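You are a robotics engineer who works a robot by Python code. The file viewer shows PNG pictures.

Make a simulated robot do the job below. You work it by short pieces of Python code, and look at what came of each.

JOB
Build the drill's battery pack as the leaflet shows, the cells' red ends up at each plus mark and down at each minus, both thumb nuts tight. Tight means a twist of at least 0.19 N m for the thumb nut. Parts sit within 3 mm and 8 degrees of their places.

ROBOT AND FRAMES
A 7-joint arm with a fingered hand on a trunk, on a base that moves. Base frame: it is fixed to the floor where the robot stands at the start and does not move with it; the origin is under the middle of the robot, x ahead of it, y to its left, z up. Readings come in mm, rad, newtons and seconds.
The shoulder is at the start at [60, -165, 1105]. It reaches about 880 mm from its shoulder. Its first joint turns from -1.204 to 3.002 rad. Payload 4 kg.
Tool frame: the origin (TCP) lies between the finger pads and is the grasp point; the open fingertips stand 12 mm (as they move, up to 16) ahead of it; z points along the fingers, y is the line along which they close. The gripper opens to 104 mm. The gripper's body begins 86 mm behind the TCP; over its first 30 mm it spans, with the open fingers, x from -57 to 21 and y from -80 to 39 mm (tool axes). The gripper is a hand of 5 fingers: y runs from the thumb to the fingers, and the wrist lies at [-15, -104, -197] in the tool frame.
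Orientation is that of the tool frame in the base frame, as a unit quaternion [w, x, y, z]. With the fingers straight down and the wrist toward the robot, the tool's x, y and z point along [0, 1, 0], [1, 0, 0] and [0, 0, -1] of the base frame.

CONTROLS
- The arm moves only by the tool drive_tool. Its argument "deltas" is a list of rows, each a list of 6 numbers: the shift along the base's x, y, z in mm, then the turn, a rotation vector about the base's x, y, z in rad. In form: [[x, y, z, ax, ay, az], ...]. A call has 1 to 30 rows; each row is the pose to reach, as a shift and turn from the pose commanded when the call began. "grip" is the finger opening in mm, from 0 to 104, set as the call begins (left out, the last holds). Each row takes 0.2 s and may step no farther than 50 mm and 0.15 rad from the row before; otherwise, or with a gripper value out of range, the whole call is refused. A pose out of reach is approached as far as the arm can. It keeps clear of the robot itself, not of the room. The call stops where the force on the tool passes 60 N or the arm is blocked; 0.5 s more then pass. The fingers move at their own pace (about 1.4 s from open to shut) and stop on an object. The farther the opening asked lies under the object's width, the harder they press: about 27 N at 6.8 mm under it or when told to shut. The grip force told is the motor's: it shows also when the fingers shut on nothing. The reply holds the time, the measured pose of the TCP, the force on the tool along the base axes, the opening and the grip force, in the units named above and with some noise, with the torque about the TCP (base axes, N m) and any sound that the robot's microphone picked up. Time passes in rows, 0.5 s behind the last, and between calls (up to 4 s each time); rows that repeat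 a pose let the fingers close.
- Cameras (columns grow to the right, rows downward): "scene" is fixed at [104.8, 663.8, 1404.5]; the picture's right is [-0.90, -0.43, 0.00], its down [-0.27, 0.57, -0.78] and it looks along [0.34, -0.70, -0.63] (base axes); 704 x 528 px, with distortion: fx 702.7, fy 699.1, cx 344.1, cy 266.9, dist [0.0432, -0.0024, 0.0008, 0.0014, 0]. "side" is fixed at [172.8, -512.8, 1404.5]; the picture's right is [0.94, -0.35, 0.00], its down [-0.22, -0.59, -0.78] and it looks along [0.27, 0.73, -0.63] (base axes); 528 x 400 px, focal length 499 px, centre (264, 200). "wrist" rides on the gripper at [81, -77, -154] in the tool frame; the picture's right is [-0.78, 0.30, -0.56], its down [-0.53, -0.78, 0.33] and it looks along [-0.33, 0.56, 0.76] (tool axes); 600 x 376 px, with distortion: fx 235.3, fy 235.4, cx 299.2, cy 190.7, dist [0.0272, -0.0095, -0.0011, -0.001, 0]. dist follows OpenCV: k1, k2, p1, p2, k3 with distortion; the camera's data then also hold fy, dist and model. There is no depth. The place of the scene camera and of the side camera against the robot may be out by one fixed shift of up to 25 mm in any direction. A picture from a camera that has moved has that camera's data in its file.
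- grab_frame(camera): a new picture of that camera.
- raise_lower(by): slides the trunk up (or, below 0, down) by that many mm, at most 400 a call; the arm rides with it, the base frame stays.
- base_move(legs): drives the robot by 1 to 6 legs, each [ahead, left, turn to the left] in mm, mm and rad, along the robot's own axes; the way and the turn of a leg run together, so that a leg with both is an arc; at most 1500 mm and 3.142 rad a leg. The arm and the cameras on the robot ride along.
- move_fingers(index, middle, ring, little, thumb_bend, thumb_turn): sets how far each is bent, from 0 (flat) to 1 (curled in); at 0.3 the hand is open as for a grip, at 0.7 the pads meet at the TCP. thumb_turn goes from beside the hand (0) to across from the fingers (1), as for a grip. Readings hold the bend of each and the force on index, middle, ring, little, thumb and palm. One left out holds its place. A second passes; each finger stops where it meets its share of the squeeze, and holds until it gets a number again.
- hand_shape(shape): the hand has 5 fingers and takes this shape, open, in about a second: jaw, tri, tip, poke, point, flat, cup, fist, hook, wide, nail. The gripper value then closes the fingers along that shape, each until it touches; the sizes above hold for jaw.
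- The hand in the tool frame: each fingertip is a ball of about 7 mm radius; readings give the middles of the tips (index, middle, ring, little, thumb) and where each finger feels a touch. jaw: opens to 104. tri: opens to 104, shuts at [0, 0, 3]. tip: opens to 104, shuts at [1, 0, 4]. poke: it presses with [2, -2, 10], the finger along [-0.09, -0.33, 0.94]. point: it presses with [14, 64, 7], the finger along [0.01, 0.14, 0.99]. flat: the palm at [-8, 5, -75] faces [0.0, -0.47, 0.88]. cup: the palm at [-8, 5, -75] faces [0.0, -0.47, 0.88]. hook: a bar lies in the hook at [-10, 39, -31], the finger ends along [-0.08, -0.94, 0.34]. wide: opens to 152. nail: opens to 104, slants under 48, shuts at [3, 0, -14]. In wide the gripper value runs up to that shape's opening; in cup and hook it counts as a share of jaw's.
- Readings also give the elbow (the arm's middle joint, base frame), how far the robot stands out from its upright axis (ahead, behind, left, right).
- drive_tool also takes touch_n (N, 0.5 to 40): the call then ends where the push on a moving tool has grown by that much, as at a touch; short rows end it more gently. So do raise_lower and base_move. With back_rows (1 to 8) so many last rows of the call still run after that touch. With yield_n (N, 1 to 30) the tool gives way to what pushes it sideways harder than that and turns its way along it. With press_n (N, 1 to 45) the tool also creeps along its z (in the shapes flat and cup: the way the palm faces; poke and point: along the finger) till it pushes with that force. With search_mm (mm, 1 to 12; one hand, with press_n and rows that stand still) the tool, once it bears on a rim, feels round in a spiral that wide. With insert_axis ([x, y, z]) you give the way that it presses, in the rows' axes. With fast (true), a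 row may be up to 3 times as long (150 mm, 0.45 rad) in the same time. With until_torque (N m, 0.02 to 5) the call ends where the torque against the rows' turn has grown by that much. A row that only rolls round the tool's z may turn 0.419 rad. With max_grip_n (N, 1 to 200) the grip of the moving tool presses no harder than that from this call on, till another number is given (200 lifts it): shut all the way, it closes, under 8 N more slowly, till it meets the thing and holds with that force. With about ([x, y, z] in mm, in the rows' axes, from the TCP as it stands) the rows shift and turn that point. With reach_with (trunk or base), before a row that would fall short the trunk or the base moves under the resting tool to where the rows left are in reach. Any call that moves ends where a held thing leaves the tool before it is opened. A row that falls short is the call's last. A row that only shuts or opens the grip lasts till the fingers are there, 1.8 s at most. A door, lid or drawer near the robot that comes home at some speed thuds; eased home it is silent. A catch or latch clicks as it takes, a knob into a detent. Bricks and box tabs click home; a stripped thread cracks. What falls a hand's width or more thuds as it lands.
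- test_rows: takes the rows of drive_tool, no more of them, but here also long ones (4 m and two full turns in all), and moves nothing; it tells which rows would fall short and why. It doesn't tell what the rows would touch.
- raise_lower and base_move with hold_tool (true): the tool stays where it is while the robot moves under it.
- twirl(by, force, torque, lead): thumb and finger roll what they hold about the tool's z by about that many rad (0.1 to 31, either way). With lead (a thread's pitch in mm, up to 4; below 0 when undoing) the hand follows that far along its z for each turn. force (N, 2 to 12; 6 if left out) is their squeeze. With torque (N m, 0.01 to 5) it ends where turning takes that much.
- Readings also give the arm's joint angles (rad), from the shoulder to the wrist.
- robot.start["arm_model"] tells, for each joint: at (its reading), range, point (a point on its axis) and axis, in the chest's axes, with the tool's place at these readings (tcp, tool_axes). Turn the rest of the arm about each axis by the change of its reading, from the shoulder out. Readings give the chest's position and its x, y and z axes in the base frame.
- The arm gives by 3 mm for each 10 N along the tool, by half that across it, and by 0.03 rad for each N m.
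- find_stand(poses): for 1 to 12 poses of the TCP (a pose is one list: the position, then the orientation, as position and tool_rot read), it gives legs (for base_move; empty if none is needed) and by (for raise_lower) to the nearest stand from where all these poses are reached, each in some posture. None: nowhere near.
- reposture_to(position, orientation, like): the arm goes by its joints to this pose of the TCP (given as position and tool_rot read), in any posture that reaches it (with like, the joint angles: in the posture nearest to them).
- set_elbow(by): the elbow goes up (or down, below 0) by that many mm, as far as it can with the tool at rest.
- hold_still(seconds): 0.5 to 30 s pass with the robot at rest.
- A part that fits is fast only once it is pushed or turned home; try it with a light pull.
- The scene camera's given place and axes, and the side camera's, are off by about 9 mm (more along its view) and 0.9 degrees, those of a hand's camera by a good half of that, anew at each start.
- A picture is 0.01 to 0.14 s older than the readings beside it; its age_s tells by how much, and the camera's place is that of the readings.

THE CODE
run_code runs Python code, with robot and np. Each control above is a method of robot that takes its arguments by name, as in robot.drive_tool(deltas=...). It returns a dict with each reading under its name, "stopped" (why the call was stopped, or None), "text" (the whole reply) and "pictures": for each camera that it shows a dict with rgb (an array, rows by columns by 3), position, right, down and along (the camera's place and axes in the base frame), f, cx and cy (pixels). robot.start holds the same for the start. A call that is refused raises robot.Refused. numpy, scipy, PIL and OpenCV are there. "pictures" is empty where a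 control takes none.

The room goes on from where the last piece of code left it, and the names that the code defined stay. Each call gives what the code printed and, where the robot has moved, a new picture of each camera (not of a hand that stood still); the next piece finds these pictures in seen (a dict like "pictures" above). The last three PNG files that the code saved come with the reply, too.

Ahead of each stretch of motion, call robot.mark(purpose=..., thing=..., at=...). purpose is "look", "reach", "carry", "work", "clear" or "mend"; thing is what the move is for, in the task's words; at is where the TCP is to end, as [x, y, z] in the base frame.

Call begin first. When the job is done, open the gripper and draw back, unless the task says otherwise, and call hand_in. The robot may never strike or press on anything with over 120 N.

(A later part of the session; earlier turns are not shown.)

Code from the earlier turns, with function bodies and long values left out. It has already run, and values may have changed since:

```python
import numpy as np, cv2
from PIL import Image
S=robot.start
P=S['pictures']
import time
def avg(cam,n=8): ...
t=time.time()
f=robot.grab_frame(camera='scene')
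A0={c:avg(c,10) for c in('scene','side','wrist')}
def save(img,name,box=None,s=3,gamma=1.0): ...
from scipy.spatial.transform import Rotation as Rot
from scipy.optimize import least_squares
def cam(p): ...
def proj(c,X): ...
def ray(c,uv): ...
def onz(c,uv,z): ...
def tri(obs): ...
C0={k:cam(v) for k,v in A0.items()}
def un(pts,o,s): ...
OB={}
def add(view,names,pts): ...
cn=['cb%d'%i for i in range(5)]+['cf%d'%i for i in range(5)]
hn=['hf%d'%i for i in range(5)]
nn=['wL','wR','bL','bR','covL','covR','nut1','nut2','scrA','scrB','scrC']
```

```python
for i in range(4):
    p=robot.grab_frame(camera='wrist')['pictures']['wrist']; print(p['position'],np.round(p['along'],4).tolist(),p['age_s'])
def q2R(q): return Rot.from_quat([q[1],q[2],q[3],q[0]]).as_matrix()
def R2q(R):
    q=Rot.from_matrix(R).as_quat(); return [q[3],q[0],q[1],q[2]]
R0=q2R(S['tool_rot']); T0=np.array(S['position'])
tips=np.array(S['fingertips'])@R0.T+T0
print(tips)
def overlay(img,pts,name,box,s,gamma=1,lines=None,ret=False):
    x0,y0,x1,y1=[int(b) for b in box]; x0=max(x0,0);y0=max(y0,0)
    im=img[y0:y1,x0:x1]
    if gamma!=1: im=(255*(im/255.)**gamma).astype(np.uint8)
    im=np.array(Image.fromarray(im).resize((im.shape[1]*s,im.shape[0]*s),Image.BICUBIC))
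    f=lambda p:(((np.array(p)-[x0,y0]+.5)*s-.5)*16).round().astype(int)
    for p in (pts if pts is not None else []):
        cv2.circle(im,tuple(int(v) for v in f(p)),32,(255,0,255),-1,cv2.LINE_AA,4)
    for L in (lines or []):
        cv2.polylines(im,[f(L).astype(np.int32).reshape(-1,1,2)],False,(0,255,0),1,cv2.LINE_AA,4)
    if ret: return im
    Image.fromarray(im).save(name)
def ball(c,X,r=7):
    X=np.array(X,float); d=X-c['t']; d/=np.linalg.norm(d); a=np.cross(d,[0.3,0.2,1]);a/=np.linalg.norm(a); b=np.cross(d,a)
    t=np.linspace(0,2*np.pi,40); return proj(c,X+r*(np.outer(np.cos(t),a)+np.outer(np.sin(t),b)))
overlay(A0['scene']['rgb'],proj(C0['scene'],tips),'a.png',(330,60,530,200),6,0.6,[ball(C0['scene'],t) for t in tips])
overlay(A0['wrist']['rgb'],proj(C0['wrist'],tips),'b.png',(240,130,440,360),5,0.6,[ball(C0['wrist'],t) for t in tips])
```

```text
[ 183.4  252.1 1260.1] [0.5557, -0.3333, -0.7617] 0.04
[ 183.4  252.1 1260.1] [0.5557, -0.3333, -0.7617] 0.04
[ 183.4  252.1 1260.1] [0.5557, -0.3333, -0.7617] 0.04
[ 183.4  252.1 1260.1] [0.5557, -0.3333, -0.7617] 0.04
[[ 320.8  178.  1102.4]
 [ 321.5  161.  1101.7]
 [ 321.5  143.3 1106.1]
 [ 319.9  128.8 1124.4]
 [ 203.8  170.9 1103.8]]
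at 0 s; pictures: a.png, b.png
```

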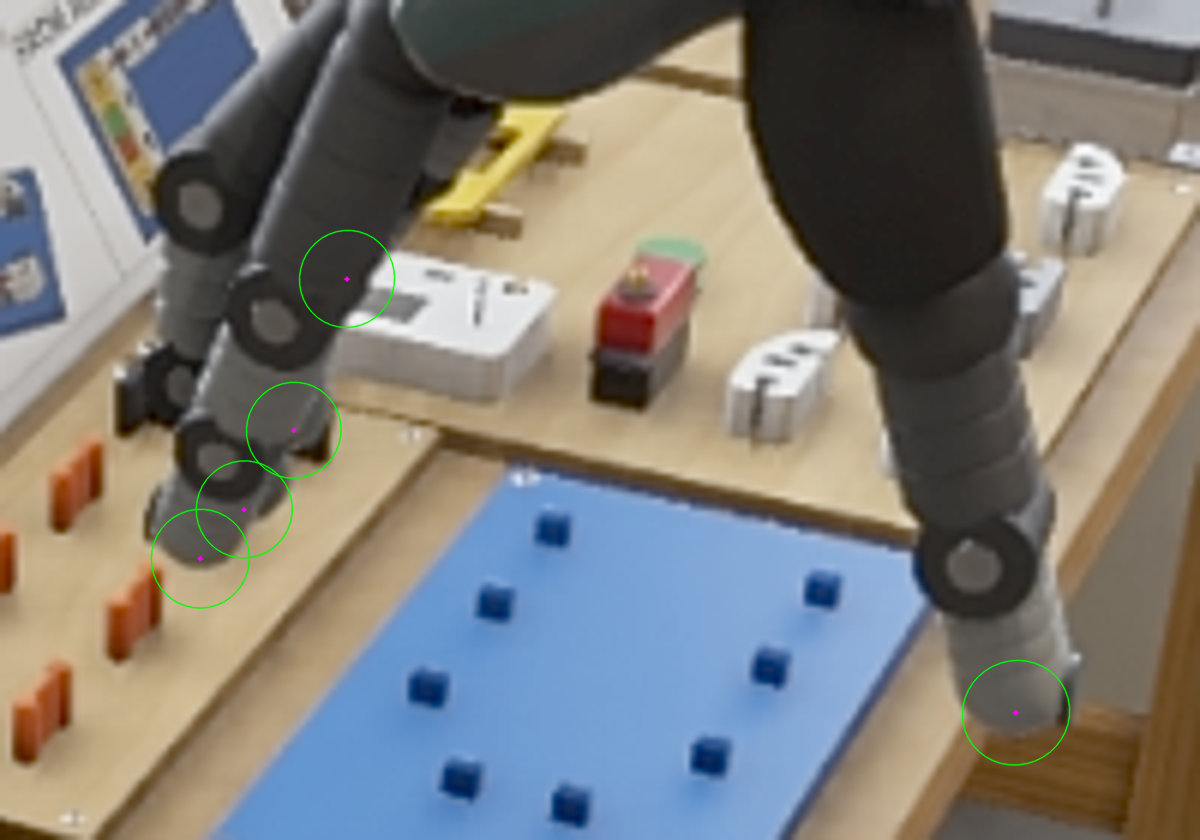

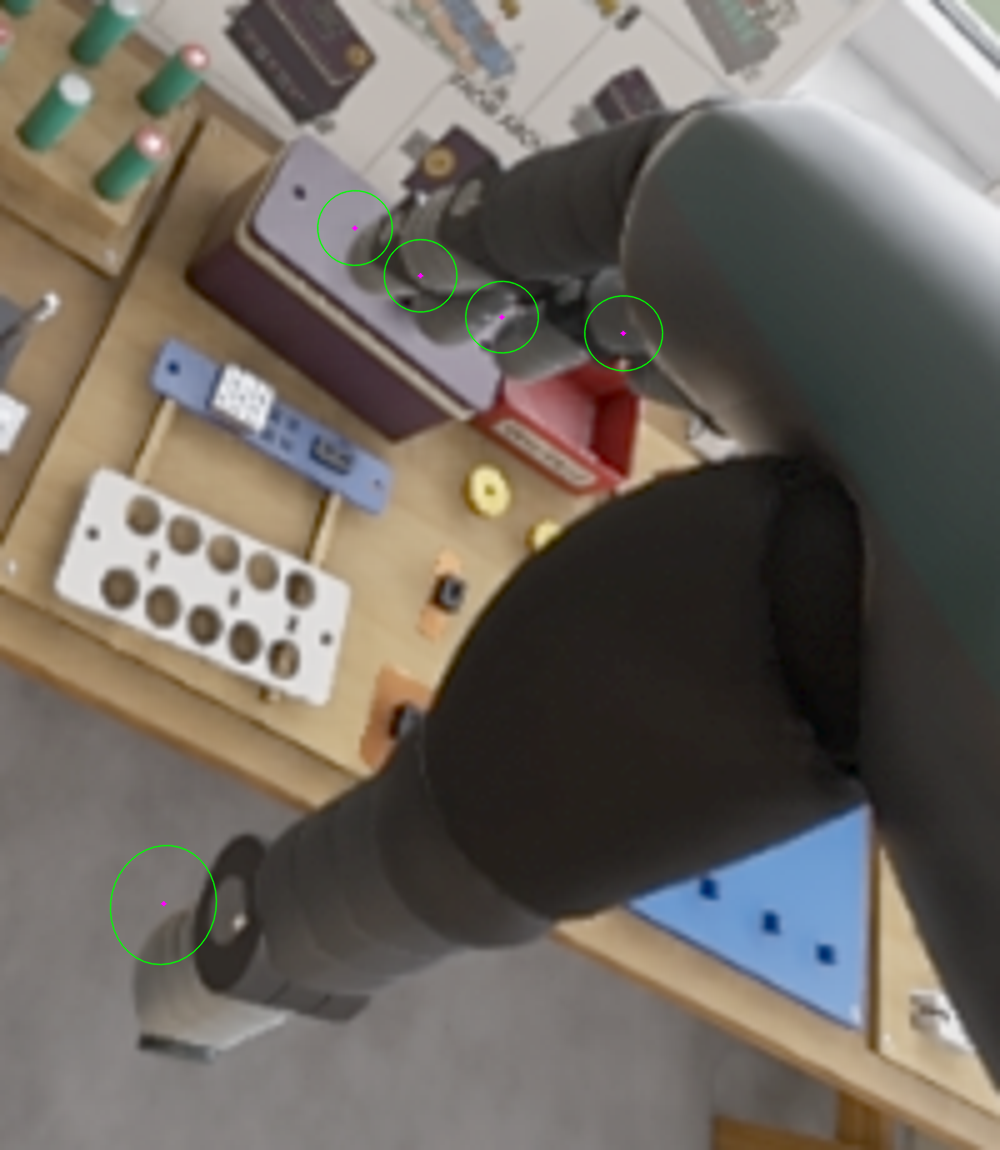

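```python
# views: name -> (camera type, nominal cam)
VW={k:(k,C0[k]) for k in C0}
def corr(c,p):  # p: rot (cam frame, rad), shift (cam frame mm)
    d=dict(c); d['t']=c['t']+c['R'].T@p[3:6]; d['R']=Rot.from_rotvec(p[:3]).as_matrix().T@c['R']; return d
KN=[] # known points (view, X, uv, sigma)
KN.append(('wrist',tips[0],un([(385,257)],(240,130),5)[0],1.0))
KN.append(('wrist',tips[4],un([(185,983)],(240,130),5)[0],1.5))
KN.append(('scene',tips[0],un([(208,515)],(330,60),6)[0],1.0))
KN.append(('scene',tips[4],un([(1010,680)],(330,60),6)[0],1.0))
CAL={k:np.zeros(6) for k in C0}
def bundle(verbose=True):
    names=[n for n in OB if len(OB[n])>=2]
    X0=np.array([tri([(corr(VW[v][1],CAL[VW[v][0]]),uv) for v,uv in OB[n].items()]) for n in names])
    ks=['scene','side','wrist']
    def res(x,det=False):
        cal={k:x[6*i:6*i+6] for i,k in enumerate(ks)}; sh=x[18:21]; X=x[21:].reshape(-1,3)
        cs={v:corr(c,cal[k]) for v,(k,c) in VW.items()}
        r=[];D={}
        for v in VW:
            idx=[i for i,n in enumerate(names) if v in OB[n]]
            if idx:
                e=proj(cs[v],X[idx])-np.array([OB[names[i]][v] for i in idx]); r.append(e.ravel()/0.3); D[v]=([names[i] for i in idx],e)
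        for v,P_,uv,s in KN: r.append((proj(cs[v],P_)[0]-uv)/s)
        for k in ('scene','side'):
            r.append(cal[k][:3]/0.012); r.append((C0[k]['R'].T@cal[k][3:]-sh)/7)
        r.append(sh/14); r.append(cal['wrist'][:3]/0.008); r.append(cal['wrist'][3:]/5)
        if det: return D,cs
        return np.concatenate(r)
    x0=np.r_[np.concatenate([CAL[k] for k in ks]),0,0,0,X0.ravel()]
    s=least_squares(res,x0,loss='soft_l1',f_scale=2,x_scale='jac')
    for i,k in enumerate(ks): CAL[k]=s.x[6*i:6*i+6]
    X=dict(zip(names,s.x[21:].reshape(-1,3)))
    D,cs=res(s.x,True)
    if verbose:
        for k in ks: print(k,np.degrees(CAL[k][:3]),CAL[k][3:])
        for v,(nm,e) in D.items(): print(v,'rms',np.sqrt((e**2).mean()).round(2),[(n,ee.round(1)) for n,ee in zip(nm,e) if np.abs(ee).max()>0.8])
        for v,P_,uv,s_ in KN: print(v,proj(cs[v],P_)[0]-uv)
    return X
X=bundle()
for n in X: print(n,X[n])
```

```text
scene [ 0.28  0.66 -0.52] [-6.52  9.6  -1.59]
side [-0.4  -0.64 -0.08] [-1.21  3.52 15.13]
wrist [ 0.25 -0.3  -0.1 ] [-3.01 -5.77  5.11]
scene rms 0.11 []
side rms 0.16 []
wrist rms 0.18 []
wrist [-1.32  1.11]
wrist [ 0.34 -1.57]
scene [-0.87  0.17]
scene [ 0.77 -1.03]
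cb0 [586.04 339.07 831.7 ]
cb1 [586.53 297.44 831.79]
cb2 [586.51 256.09 832.4 ]
cb3 [586.83 213.56 832.13]
cb4 [586.6  172.19 832.84]
cf0 [526.36 339.08 832.38]
cf1 [526.57 296.96 832.39]
cf2 [527.29 255.26 832.26]
cf3 [527.4  213.29 832.59]
cf4 [527.51 171.4  832.73]
hf0 [384.92 294.38 799.25]
hf1 [384.98 272.42 799.47]
hf2 [385.11 250.4  799.48]
hf3 [385.38 228.34 799.55]
hf4 [385.67 206.12 799.49]
sL [403.05 313.41 877.97]
sR [403.38 186.34 879.06]
wL [371.5  105.   783.78]
wR [383.48 -22.1  784.3 ]
bL [465.13 100.8  779.54]
bR [471.26 -26.39 780.92]
covL [550.75  98.45 839.43]
covR [541.62 -29.11 839.39]
nut1 [506.18 -94.87 782.17]
nut2 [ 499.09 -145.8   783.42]
scrA [347.   126.25 767.97]
scrB [ 348.37 -175.39  770.45]
scrC [506.05 150.4  767.19]
at 0 s; pictures: none, as the robot has not moved
```

```python
def CC(v): return corr(VW[v][1],CAL[VW[v][0]])
IM={k:A0[k]['rgb'] for k in A0}
def ortho(v,z,xr,yr,s=5,gamma=0.7,grid=10,img=None,c=None):
    # top view: up = +x, left = +y
    c=c or CC(v); img=IM[v] if img is None else img
    xs=np.arange(xr[1],xr[0],-1/s); ys=np.arange(yr[1],yr[0],-1/s)
    Xg,Yg=np.meshgrid(xs,ys,indexing='ij'); uv=proj(c,np.c_[Xg.ravel(),Yg.ravel(),np.full(Xg.size,z)]).reshape(*Xg.shape,2).astype(np.float32)
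    o=cv2.remap(img,uv[...,0],uv[...,1],cv2.INTER_CUBIC)
    o=(255*(o/255.)**gamma).astype(np.uint8)
    if grid:
        for x in range(int(np.ceil(xr[0]/grid))*grid,int(xr[1])+1,grid):
            r=int(round((xr[1]-x)*s)); cv2.line(o,(0,r),(8,r),(255,255,0),1); cv2.putText(o,str(x),(10,r+4),0,0.4,(255,255,0),1)
            for y in range(int(np.ceil(yr[0]/grid))*grid,int(yr[1])+1,grid):
                cc=int(round((yr[1]-y)*s)); cv2.circle(o,(cc,r),1,(0,255,255),-1)
        for y in range(int(np.ceil(yr[0]/grid))*grid,int(yr[1])+1,grid):
            cc=int(round((yr[1]-y)*s)); cv2.putText(o,str(y),(cc-12,12),0,0.4,(255,255,0),1)
    return o
def sv(o,n): Image.fromarray(o).save(n)
# leaflet plane
L1=tri([(CC('scene'),un([(756,783)],(0,30),4)[0]),(CC('side'),un([(996,815)],(180,20),4)[0])])
L2=tri([(CC('scene'),un([(888,666)],(0,30),4)[0]),(CC('side'),un([(1122,949)],(180,20),4)[0])])
L3=tri([(CC('scene'),un([(323,997)],(0,30),4)[0]),(CC('side'),un([(819,514)],(180,20),4)[0])])
L4=tri([(CC('scene'),un([(428,240)],(0,30),4)[0]),(CC('side'),un([(1343,408)],(180,20),4)[0])])
print(L1,L2,L3,L4)
Lp=np.array([L1,L2,L3,L4]); m=Lp.mean(0); n=np.linalg.svd(Lp-m)[2][2]; n*=-np.sign(n[0]); print(m,n,(Lp-m)@n)
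ex=np.cross([0,0,1],n); ex/=np.linalg.norm(ex); ey=np.cross(n,ex); print(ex,ey)
def leaf(v,ur,vr,s):
    U,V=np.meshgrid(np.arange(ur[0],ur[1],1/s),np.arange(vr[1],vr[0],-1/s))
    uv=proj(CC(v),m+np.outer(U.ravel(),ex)+np.outer(V.ravel(),ey)).reshape(*U.shape,2).astype(np.float32)
    o=cv2.remap(IM[v],uv[...,0],uv[...,1],cv2.INTER_CUBIC); return (255*(o/255.)**0.7).astype(np.uint8)
sv(leaf('scene',(-260,200),(-130,200),3.3),'a.png')
sv(np.vstack([ortho('scene',799.5,(360,450),(160,340),7),ortho('side',799.5,(360,450),(160,340),7)]),'b.png')
sv(np.vstack([ortho('scene',772,(330,600),(-190,140),3,grid=20),ortho('side',772,(330,600),(-190,140),3,grid=20)]),'c.png')
```

```text
[664.7   10.88 803.43] [665.21 -76.35 803.77] [683.85 203.25 837.28] [774.19   3.93 988.6 ]
[696.99  35.43 858.27] [-0.86 -0.    0.51] [-0.03  0.02  0.01 -0.  ]
[ 0. -1.  0.] [0.51 0.   0.86]
at 0 s; pictures: a.png, b.png, c.png
```

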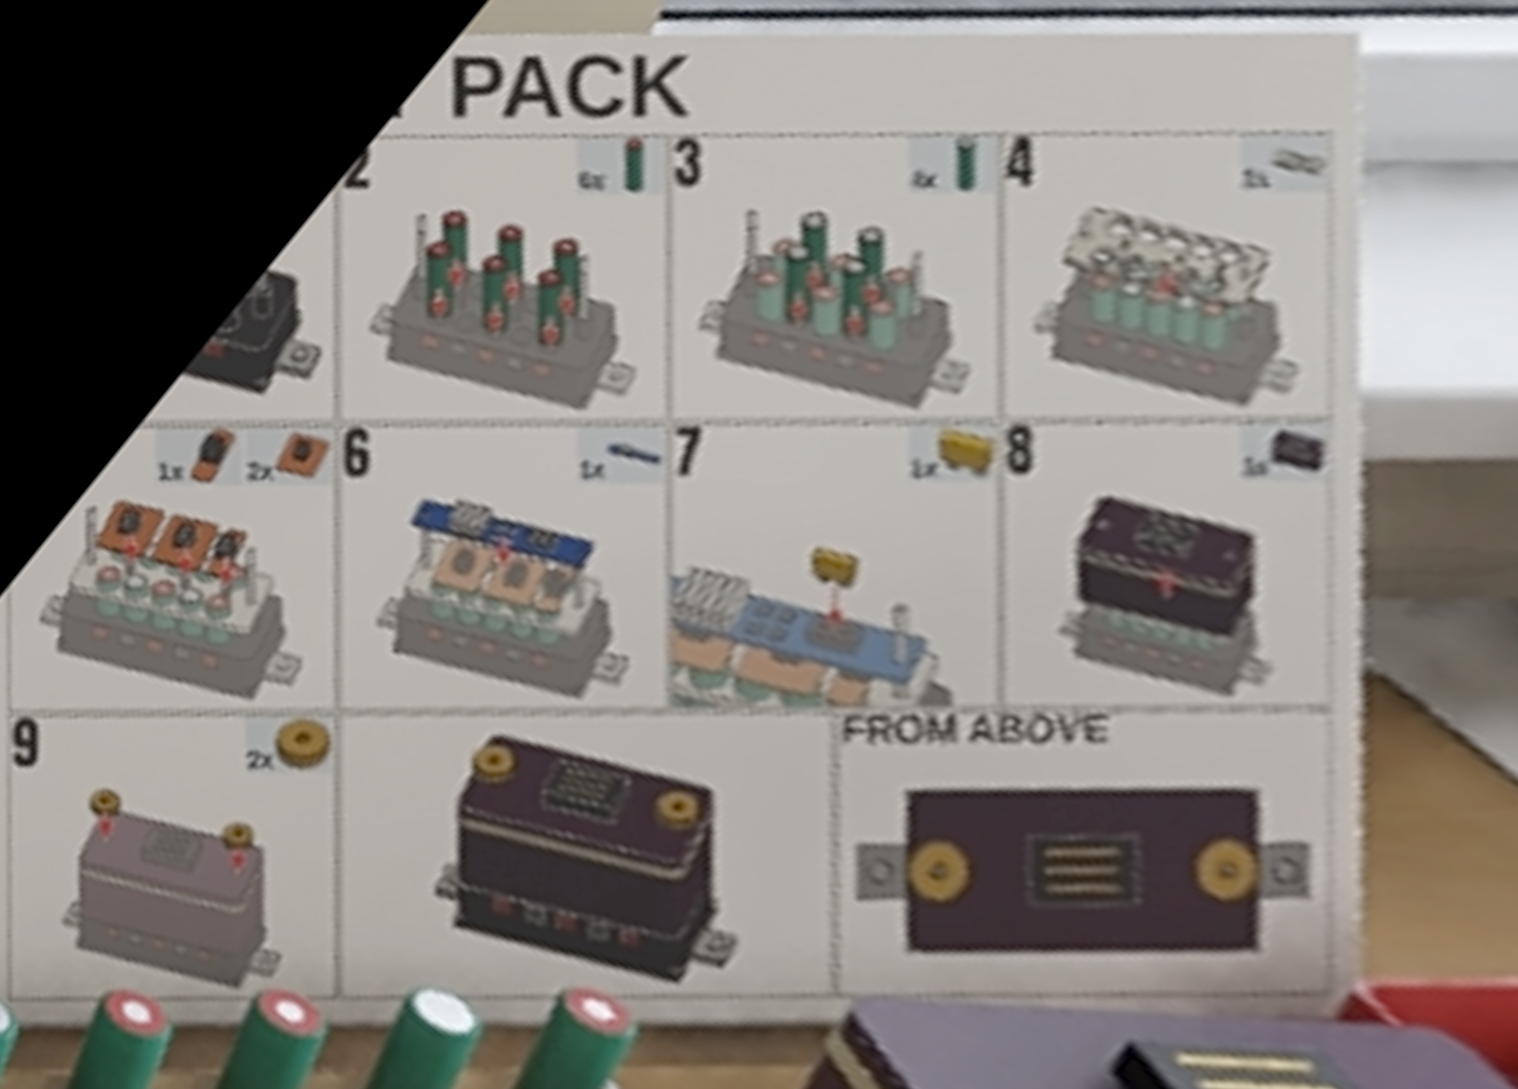

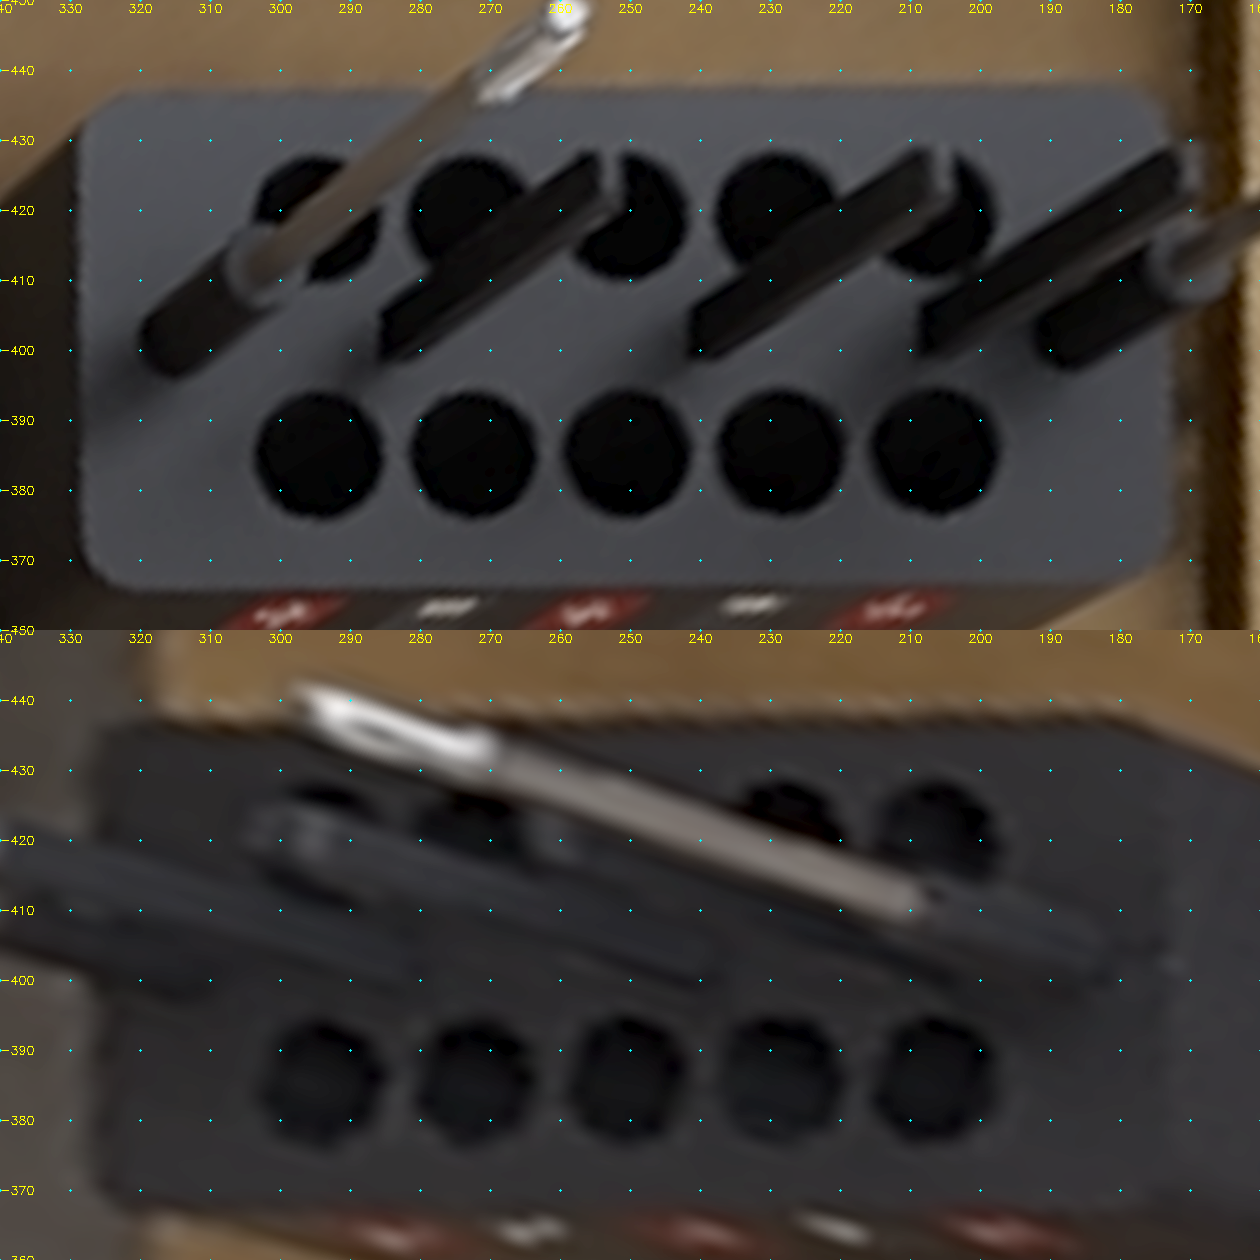

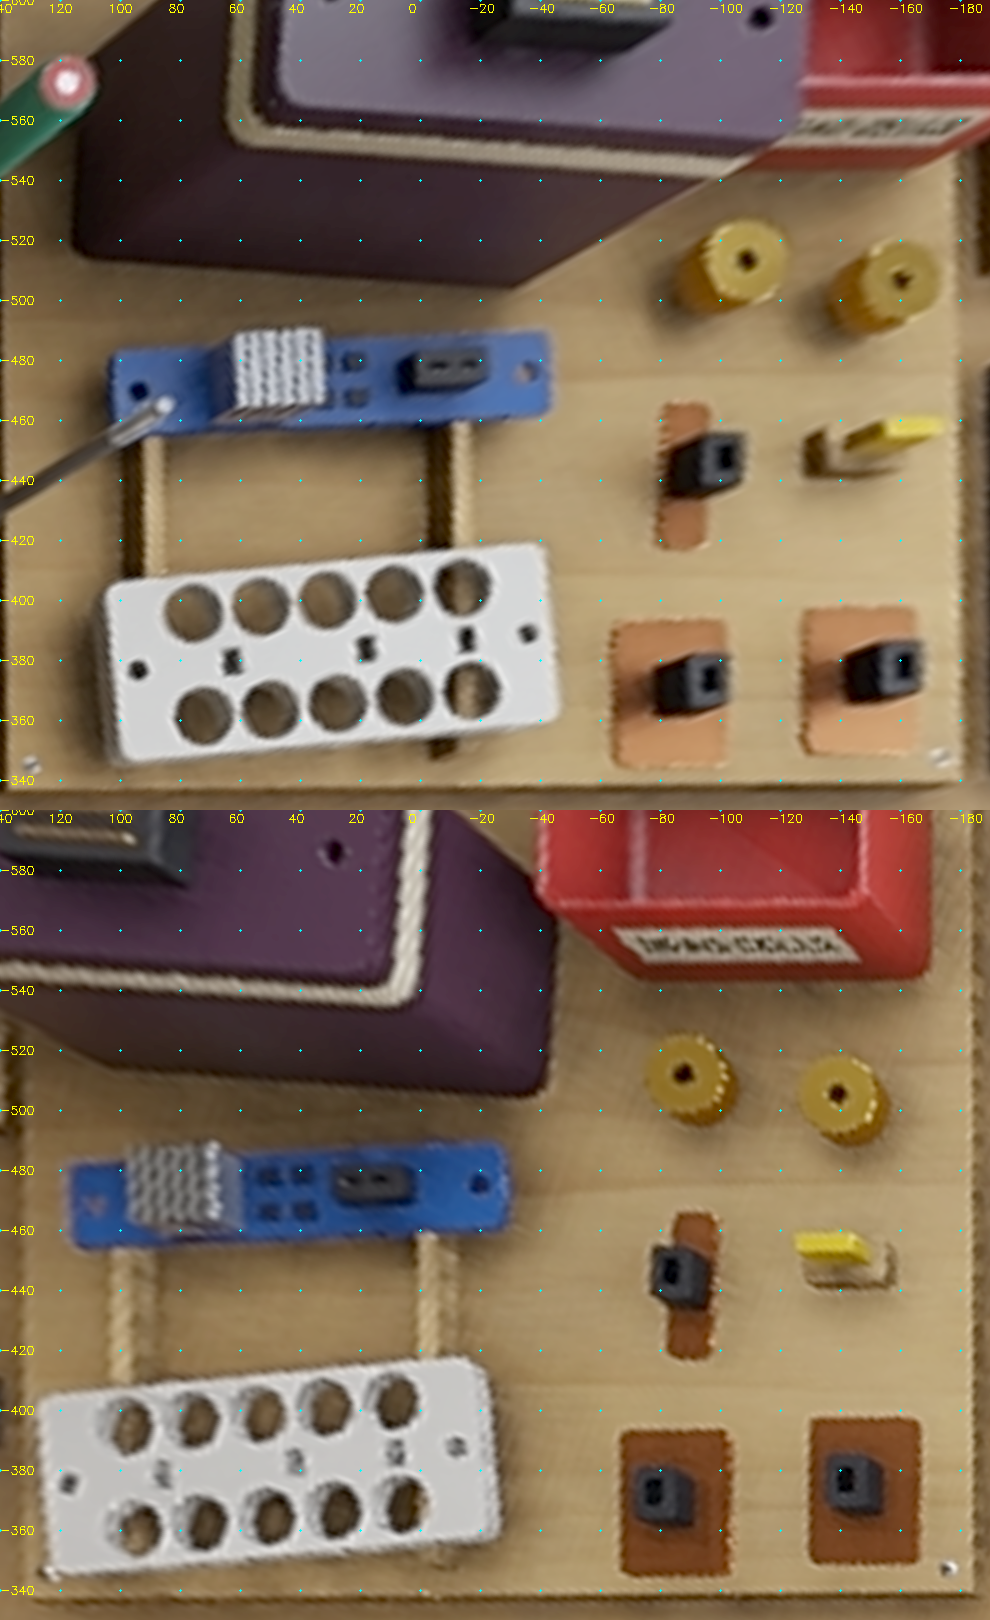

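```python
RD=np.array([[0,1,0],[1,0,0],[0,0,-1.]])
def Ry(deg): return Rot.from_euler('z',deg,degrees=True).as_matrix()@RD
def rv(Ra,Rb): return Rot.from_matrix(Rb@Ra.T).as_rotvec()
for yaw in (0,20,45,70,90):
    out=[]
    for P_ in ([527,339,822],[586,339,822],[586,297,822],[586,172,822],[420,294,822],[385,206,822]):
        r=robot.test_rows(deltas=[list(np.r_[np.array(P_)+[0,0,90]-T0,rv(RD,Ry(yaw))]),list(np.r_[np.array(P_)-T0,rv(RD,Ry(yaw))])])
        print(yaw,P_,r['text'][:260].replace('\n',' | '))
print(r)
```

```text
0 [527, 339, 822] would fall short: row 1, 2 (row 1: joint 2 at its end (1 is at the shoulder); short by 34.0 mm and 0.0 rad; no clear posture reaches the last pose from here; it does with the base 71.0 mm ahead and 71.0 to the left; it does with the tool turned by [0.192, 0.19
0 [586, 339, 822] would fall short: row 1, 2 (row 1: joint 2 at its end (1 is at the shoulder); short by 56.0 mm and 0.0 rad; no clear posture reaches the last pose from here; it does with the base 71.0 mm ahead and 71.0 to the left; it does with the tool turned by [0.262, 0.0,
0 [586, 297, 822] every row is in reach | fingertips at the last pose, as now bent (base frame): [[643.0, 303.0, 820.0], [644.0, 286.0, 819.0], [644.0, 269.0, 823.0], [642.0, 254.0, 842.0], [526.0, 297.0, 821.0]]
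0 [586, 172, 822] every row is in reach | fingertips at the last pose, as now bent (base frame): [[643.0, 178.0, 820.0], [644.0, 161.0, 819.0], [644.0, 144.0, 823.0], [642.0, 129.0, 842.0], [526.0, 172.0, 821.0]]
0 [420, 294, 822] every row is in reach | fingertips at the last pose, as now bent (base frame): [[477.0, 300.0, 820.0], [478.0, 283.0, 819.0], [478.0, 266.0, 823.0], [476.0, 251.0, 842.0], [360.0, 294.0, 821.0]]
0 [385, 206, 822] every row is in reach | fingertips at the last pose, as now bent (base frame): [[442.0, 212.0, 820.0], [443.0, 195.0, 819.0], [443.0, 178.0, 823.0], [441.0, 163.0, 842.0], [325.0, 206.0, 821.0]]
20 [527, 339, 822] every row is in reach | fingertips at the last pose, as now bent (base frame): [[578.0, 364.0, 820.0], [585.0, 349.0, 819.0], [591.0, 333.0, 823.0], [594.0, 318.0, 842.0], [470.0, 319.0, 821.0]]
20 [586, 339, 822] would fall short: row 1, 2 (row 1: joint 2 at its end (1 is at the shoulder); short by 9.0 mm and 0.017 rad; no clear posture reaches the last pose from here; it does with the base 100.0 mm ahead and 0.0 to the left; it does with the tool turned by [0.244, 0.0
20 [586, 297, 822] every row is in reach | fingertips at the last pose, as now bent (base frame): [[637.0, 322.0, 820.0], [644.0, 307.0, 819.0], [650.0, 291.0, 823.0], [653.0, 276.0, 842.0], [529.0, 277.0, 821.0]]
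20 [586, 172, 822] every row is in reach | fingertips at the last pose, as now bent (base frame): [[637.0, 197.0, 820.0], [644.0, 182.0, 819.0], [650.0, 166.0, 823.0], [653.0, 151.0, 842.0], [529.0, 152.0, 821.0]]
20 [420, 294, 822] every row is in reach | fingertips at the last pose, as now bent (base frame): [[471.0, 319.0, 820.0], [478.0, 304.0, 819.0], [484.0, 288.0, 823.0], [487.0, 273.0, 842.0], [363.0, 274.0, 821.0]]
20 [385, 206, 822] every row is in reach | fingertips at the last pose, as now bent (base frame): [[436.0, 231.0, 820.0], [443.0, 216.0, 819.0], [449.0, 200.0, 823.0], [452.0, 185.0, 842.0], [328.0, 186.0, 821.0]]
45 [527, 339, 822] every row is in reach | fingertips at the last pose, as now bent (base frame): [[563.0, 384.0, 820.0], [575.0, 373.0, 819.0], [587.0, 361.0, 823.0], [597.0, 349.0, 842.0], [484.0, 297.0, 821.0]]
45 [586, 339, 822] every row is in reach | fingertips at the last pose, as now bent (base frame): [[622.0, 384.0, 820.0], [634.0, 373.0, 819.0], [646.0, 361.0, 823.0], [656.0, 349.0, 842.0], [543.0, 297.0, 821.0]]
45 [586, 297, 822] every row is in reach | fingertips at the last pose, as now bent (base frame): [[622.0, 342.0, 820.0], [634.0, 331.0, 819.0], [646.0, 319.0, 823.0], [656.0, 307.0, 842.0], [543.0, 255.0, 821.0]]
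45 [586, 172, 822] every row is in reach | fingertips at the last pose, as now bent (base frame): [[622.0, 217.0, 820.0], [634.0, 206.0, 819.0], [646.0, 194.0, 823.0], [656.0, 182.0, 842.0], [543.0, 130.0, 821.0]]
45 [420, 294, 822] every row is in reach | fingertips at the last pose, as now bent (base frame): [[456.0, 339.0, 820.0], [468.0, 328.0, 819.0], [480.0, 316.0, 823.0], [490.0, 304.0, 842.0], [377.0, 252.0, 821.0]]
45 [385, 206, 822] every row is in reach | fingertips at the last pose, as now bent (base frame): [[421.0, 251.0, 820.0], [433.0, 240.0, 819.0], [445.0, 228.0, 823.0], [455.0, 216.0, 842.0], [342.0, 164.0, 821.0]]
70 [527, 339, 822] every row is in reach | fingertips at the last pose, as now bent (base frame): [[540.0, 395.0, 820.0], [556.0, 391.0, 819.0], [572.0, 385.0, 823.0], [586.0, 378.0, 842.0], [506.0, 283.0, 821.0]]
70 [586, 339, 822] every row is in reach | fingertips at the last pose, as now bent (base frame): [[599.0, 395.0, 820.0], [615.0, 391.0, 819.0], [631.0, 385.0, 823.0], [645.0, 378.0, 842.0], [565.0, 283.0, 821.0]]
70 [586, 297, 822] every row is in reach | fingertips at the last pose, as now bent (base frame): [[599.0, 353.0, 820.0], [615.0, 349.0, 819.0], [631.0, 343.0, 823.0], [645.0, 336.0, 842.0], [565.0, 241.0, 821.0]]
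70 [586, 172, 822] every row is in reach | fingertips at the last pose, as now bent (base frame): [[599.0, 228.0, 820.0], [615.0, 224.0, 819.0], [631.0, 218.0, 823.0], [645.0, 211.0, 842.0], [565.0, 116.0, 821.0]]
70 [420, 294, 822] every row is in reach | fingertips at the last pose, as now bent (base frame): [[433.0, 350.0, 820.0], [449.0, 346.0, 819.0], [465.0, 340.0, 823.0], [479.0, 333.0, 842.0], [399.0, 238.0, 821.0]]
70 [385, 206, 822] every row is in reach | fingertips at the last pose, as now bent (base frame): [[398.0, 262.0, 820.0], [414.0, 258.0, 819.0], [430.0, 252.0, 823.0], [444.0, 245.0, 842.0], [364.0, 150.0, 821.0]]
90 [527, 339, 822] every row is in reach | fingertips at the last pose, as now bent (base frame): [[520.0, 397.0, 820.0], [537.0, 398.0, 819.0], [554.0, 398.0, 823.0], [569.0, 396.0, 842.0], [526.0, 280.0, 821.0]]
90 [586, 339, 822] would fall short: row 1, 2 (row 1: joint 2 at its end (1 is at the shoulder); short by 17.0 mm and 0.07 rad; no clear posture reaches the last pose from here; it does with the base 100.0 mm ahead and 0.0 to the left; it does with the tool turned by [0.367, -0.
90 [586, 297, 822] every row is in reach | fingertips at the last pose, as now bent (base frame): [[579.0, 355.0, 820.0], [596.0, 356.0, 819.0], [613.0, 356.0, 823.0], [628.0, 354.0, 842.0], [585.0, 238.0, 821.0]]
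90 [586, 172, 822] every row is in reach | fingertips at the last pose, as now bent (base frame): [[579.0, 230.0, 820.0], [596.0, 231.0, 819.0], [613.0, 231.0, 823.0], [628.0, 229.0, 842.0], [585.0, 113.0, 821.0]]
90 [420, 294, 822] every row is in reach | fingertips at the last pose, as now bent (base frame): [[413.0, 352.0, 820.0], [430.0, 353.0, 819.0], [447.0, 353.0, 823.0], [462.0, 351.0, 842.0], [419.0, 235.0, 821.0]]
90 [385, 206, 822] every row is in reach | fingertips at the last pose, as now bent (base frame): [[378.0, 264.0, 820.0], [395.0, 265.0, 819.0], [412.0, 265.0, 823.0], [427.0, 263.0, 842.0], [384.0, 147.0, 821.0]]
{'stopped': None, 'text': 'every row is in reach\nfingertips at the last pose, as now bent (base frame): [[378.0, 264.0, 820.0], [395.0, 265.0, 819.0], [412.0, 265.0, 823.0], [427.0, 263.0, 842.0], [384.0, 147.0, 821.0]]', 'every row is in reach': '', 'fingertips at the last pose, as now bent (base frame)': [[378.0, 264.0, 820.0], [395.0, 265.0, 819.0], [412.0, 265.0, 823.0], [427.0, 263.0, 842.0], [384.0, 147.0, 821.0]], 'pictures': {}}
at 0 s; pictures: scene, wrist, side
```

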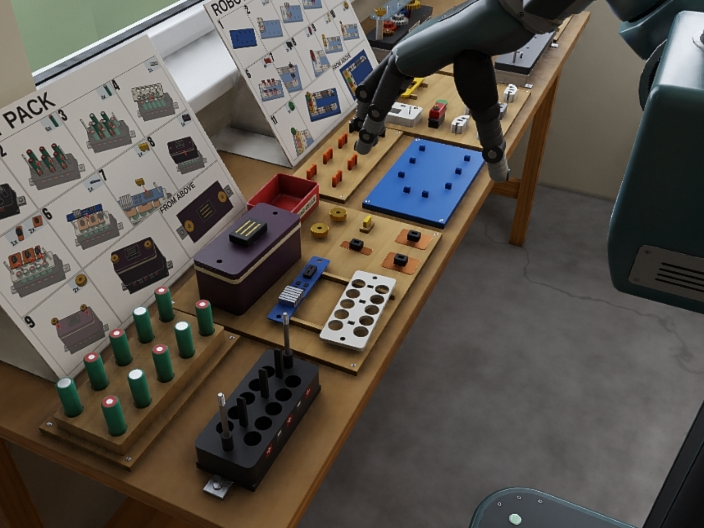

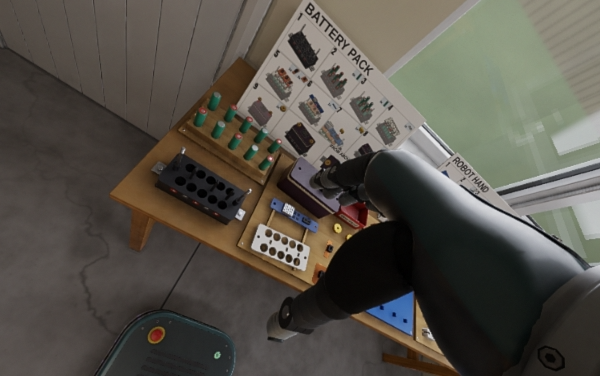

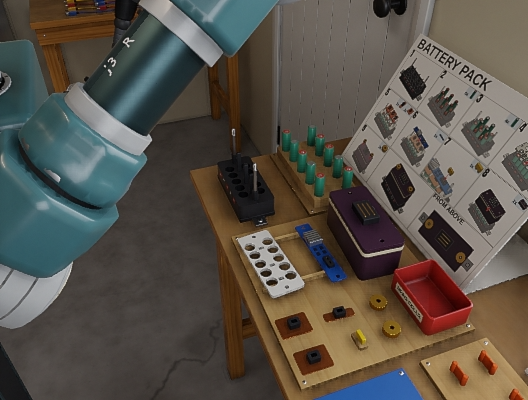

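```python
from scipy.spatial.transform import Slerp
from scipy.ndimage import gaussian_filter1d
CMD=[np.array(S['position'],float),RD.copy()]
LOG=[]; LAST=[S]
def path_rows(wps,step=42,astep=0.13,rnd=0.5,hold=0,ease=True):
    P_=[CMD[0]]+[np.array(w[0],float) for w in wps]; Rs=[CMD[1]]
    for w in wps: Rs.append(w[1] if len(w)>1 and w[1] is not None else Rs[-1])
    V=np.array([np.r_[p-CMD[0],rv(CMD[1],R)] for p,R in zip(P_,Rs)])
    st=[(w[2] if len(w)>2 else step) for w in wps]
    cost=np.array([max(np.linalg.norm(d[:3])/s_,np.linalg.norm(d[3:])/astep,1e-3) for d,s_ in zip(np.diff(V,axis=0),st)])
    cs=np.r_[0,np.cumsum(cost)]; T=cs[-1]; dt=0.02; pad=3
    t=np.arange(-pad,T+pad,dt); D=np.stack([np.interp(t,cs,V[:,i]) for i in range(6)],1)
    sg=rnd if ease else 1e-3
    D=gaussian_filter1d(D,sg/dt,axis=0,mode='nearest')
    e=1.0*sg; n=max(1,int(np.ceil(T+2*e-1e-6))); ts=np.linspace(-e,T+e,n+1)[1:]
    rows=np.stack([np.interp(ts,t,D[:,i]) for i in range(6)],1); rows[-1]=V[-1]
    rows=np.vstack([rows]+[V[-1:]]*hold)
    return rows,P_[-1],Rs[-1]
def campose(r):
    # tool pose implied by the wrist camera's stated pose
    if 'wrist' not in r.get('pictures',{}): return None
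    return cam(r['pictures']['wrist'])
def rep(r,full=False):
    LAST[0]=r; LOG.append((CMD[0].copy(),CMD[1].copy(),r))
    R=q2R(r['tool_rot'])
    print('t',r['time'],'pos',np.array(r['position']),'d',np.array(r['position'])-CMD[0],'drot',np.degrees(rv(CMD[1],R)),'F',r['wrist_force'],'M',r['moment'],'w',r['width'],'g',r['grip_force'],'ff',r['finger forces'],'STOP:' if r['stopped'] else '',r['stopped'] or '')
    known=('time','position','tool_rot','wrist_force','moment','width','grip_force','shape','bend','finger forces','fingertips','joint angles','elbow','trunk travel','robot x','stands out','chest ')
    for l in r['text'].split('\n'):
        if full or not l.startswith(known): print('   ',l)
def go(wps,step=42,astep=0.13,rnd=0.5,hold=0,ease=True,full=False,**kw):
    rows,p,R=path_rows(wps,step,astep,rnd,hold,ease)
    r=robot.drive_tool(deltas=rows.round(4).tolist(),**kw)
    CMD[0],CMD[1]=p.copy(),R.copy()
    rep(r,full)
    if r['stopped']: CMD[0]=np.array(r['position'],float)
    return r
def snap(name,cams=('wrist',),n=4):
    for k in cams:
        p=avg(k,n); v=name+k[0:2]; VW[v]=(k,cam(p)); IM[v]=p['rgb']; RDG[v]=LAST[0]
RDG={}
robot.mark(purpose='reach',thing='first cell with the red end up',at=[527,255,823])
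r=robot.hand_shape(shape='tip'); rep(r,True)
r=go([([400,235,965],Ry(35))],grip=32,full=True)
snap('p1',('wrist','scene','side'))
print(VW['p1wr'][1]['t'])
```

```text
t 0.9 pos [ 262.   171.4 1105.9] d [-0.3  0.1 -0.1] drot [0. 0. 0.] F [-0.1, 0.0, -0.5] M [0.01, 0.03, 0.01] w 103.3 g 0.1 ff [0.0, 0.0, 0.0, 0.0, 0.1, 0.0]  
    time: 0.9
    position: [262.0, 171.4, 1105.9]
    tool_rot: [0.0, 0.707, 0.707, 0.0]
    wrist_force: [-0.1, 0.0, -0.5]
    moment: [0.01, 0.03, 0.01]
    width: 103.3
    grip_force: 0.1
    shape: tip
    bend: [0.31, 0.9, 0.92, 0.92, 0.3, 0.97]
    finger forces: [0.0, 0.0, 0.0, 0.0, 0.1, 0.0]
    fingertips: [[0.6, 57.0, 3.0], [-8.7, -4.1, -42.0], [-25.6, -6.6, -49.7], [-36.0, -9.0, -55.1], [-0.4, -58.5, 2.2]]
    joint angles: [2.26, -0.075, -1.276, 2.004, 1.737, -1.817, 2.105]
    elbow: [317.9, -119.2, 1323.3]
    trunk travel left (down, up): [-600.0, 310.0]
    robot x, y, heading: [-1.7, 1.8, 0.002]
    stands out: [400.0, 240.0, 240.0, 240.0]
    chest position: [1.7, -0.7, 1104.6]
    chest axes: [[1.0, 0.0, -0.0017], [0.0, 1.0, 0.0003], [0.0017, -0.0003, 1.0]]
t 3.2 pos [401.1 234.3 965.8] d [ 1.1 -0.7  0.8] drot [ 0.11  0.2  -0.28] F [0.0, 0.2, 0.7] M [-0.02, 0.03, 0.01] w 34.4 g 0.0 ff [0.1, 0.1, 0.1, 0.0, 0.0, 0.1]  
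    time: 3.2
    position: [401.1, 234.3, 965.8]
    tool_rot: [-0.002, 0.464, 0.886, 0.0]
    wrist_force: [0.0, 0.2, 0.7]
    moment: [-0.02, 0.03, 0.01]
    width: 34.4
    grip_force: 0.0
    shape: tip
    bend: [0.58, 0.93, 0.95, 0.96, 0.57, 1.0]
    finger forces: [0.1, 0.1, 0.1, 0.0, 0.0, 0.1]
    fingertips: [[1.2, 23.6, 3.3], [-9.0, -4.3, -47.0], [-25.1, -7.0, -55.1], [-36.2, -8.0, -62.2], [-0.6, -22.9, 3.0]]
    joint angles: [1.93, 0.007, -1.681, 1.874, 1.237, -1.19, 1.401]
    elbow: [381.5, -147.0, 1222.2]
    joints allow a turn about the tool's z of: [1.396, -2.793]
    trunk travel left (down, up): [-600.0, 310.0]
    robot x, y, heading: [-1.7, 1.8, 0.002]
    stands out: [455.0, 240.0, 275.0, 240.0]
    chest position: [2.7, -0.7, 1104.2]
    chest axes: [[1.0, 0.0, -0.0025], [0.0, 1.0, 0.0004], [0.0025, -0.0004, 1.0]]
[ 290.1  258.7 1119.6]
at 3 s; pictures: scene, wrist, side
```

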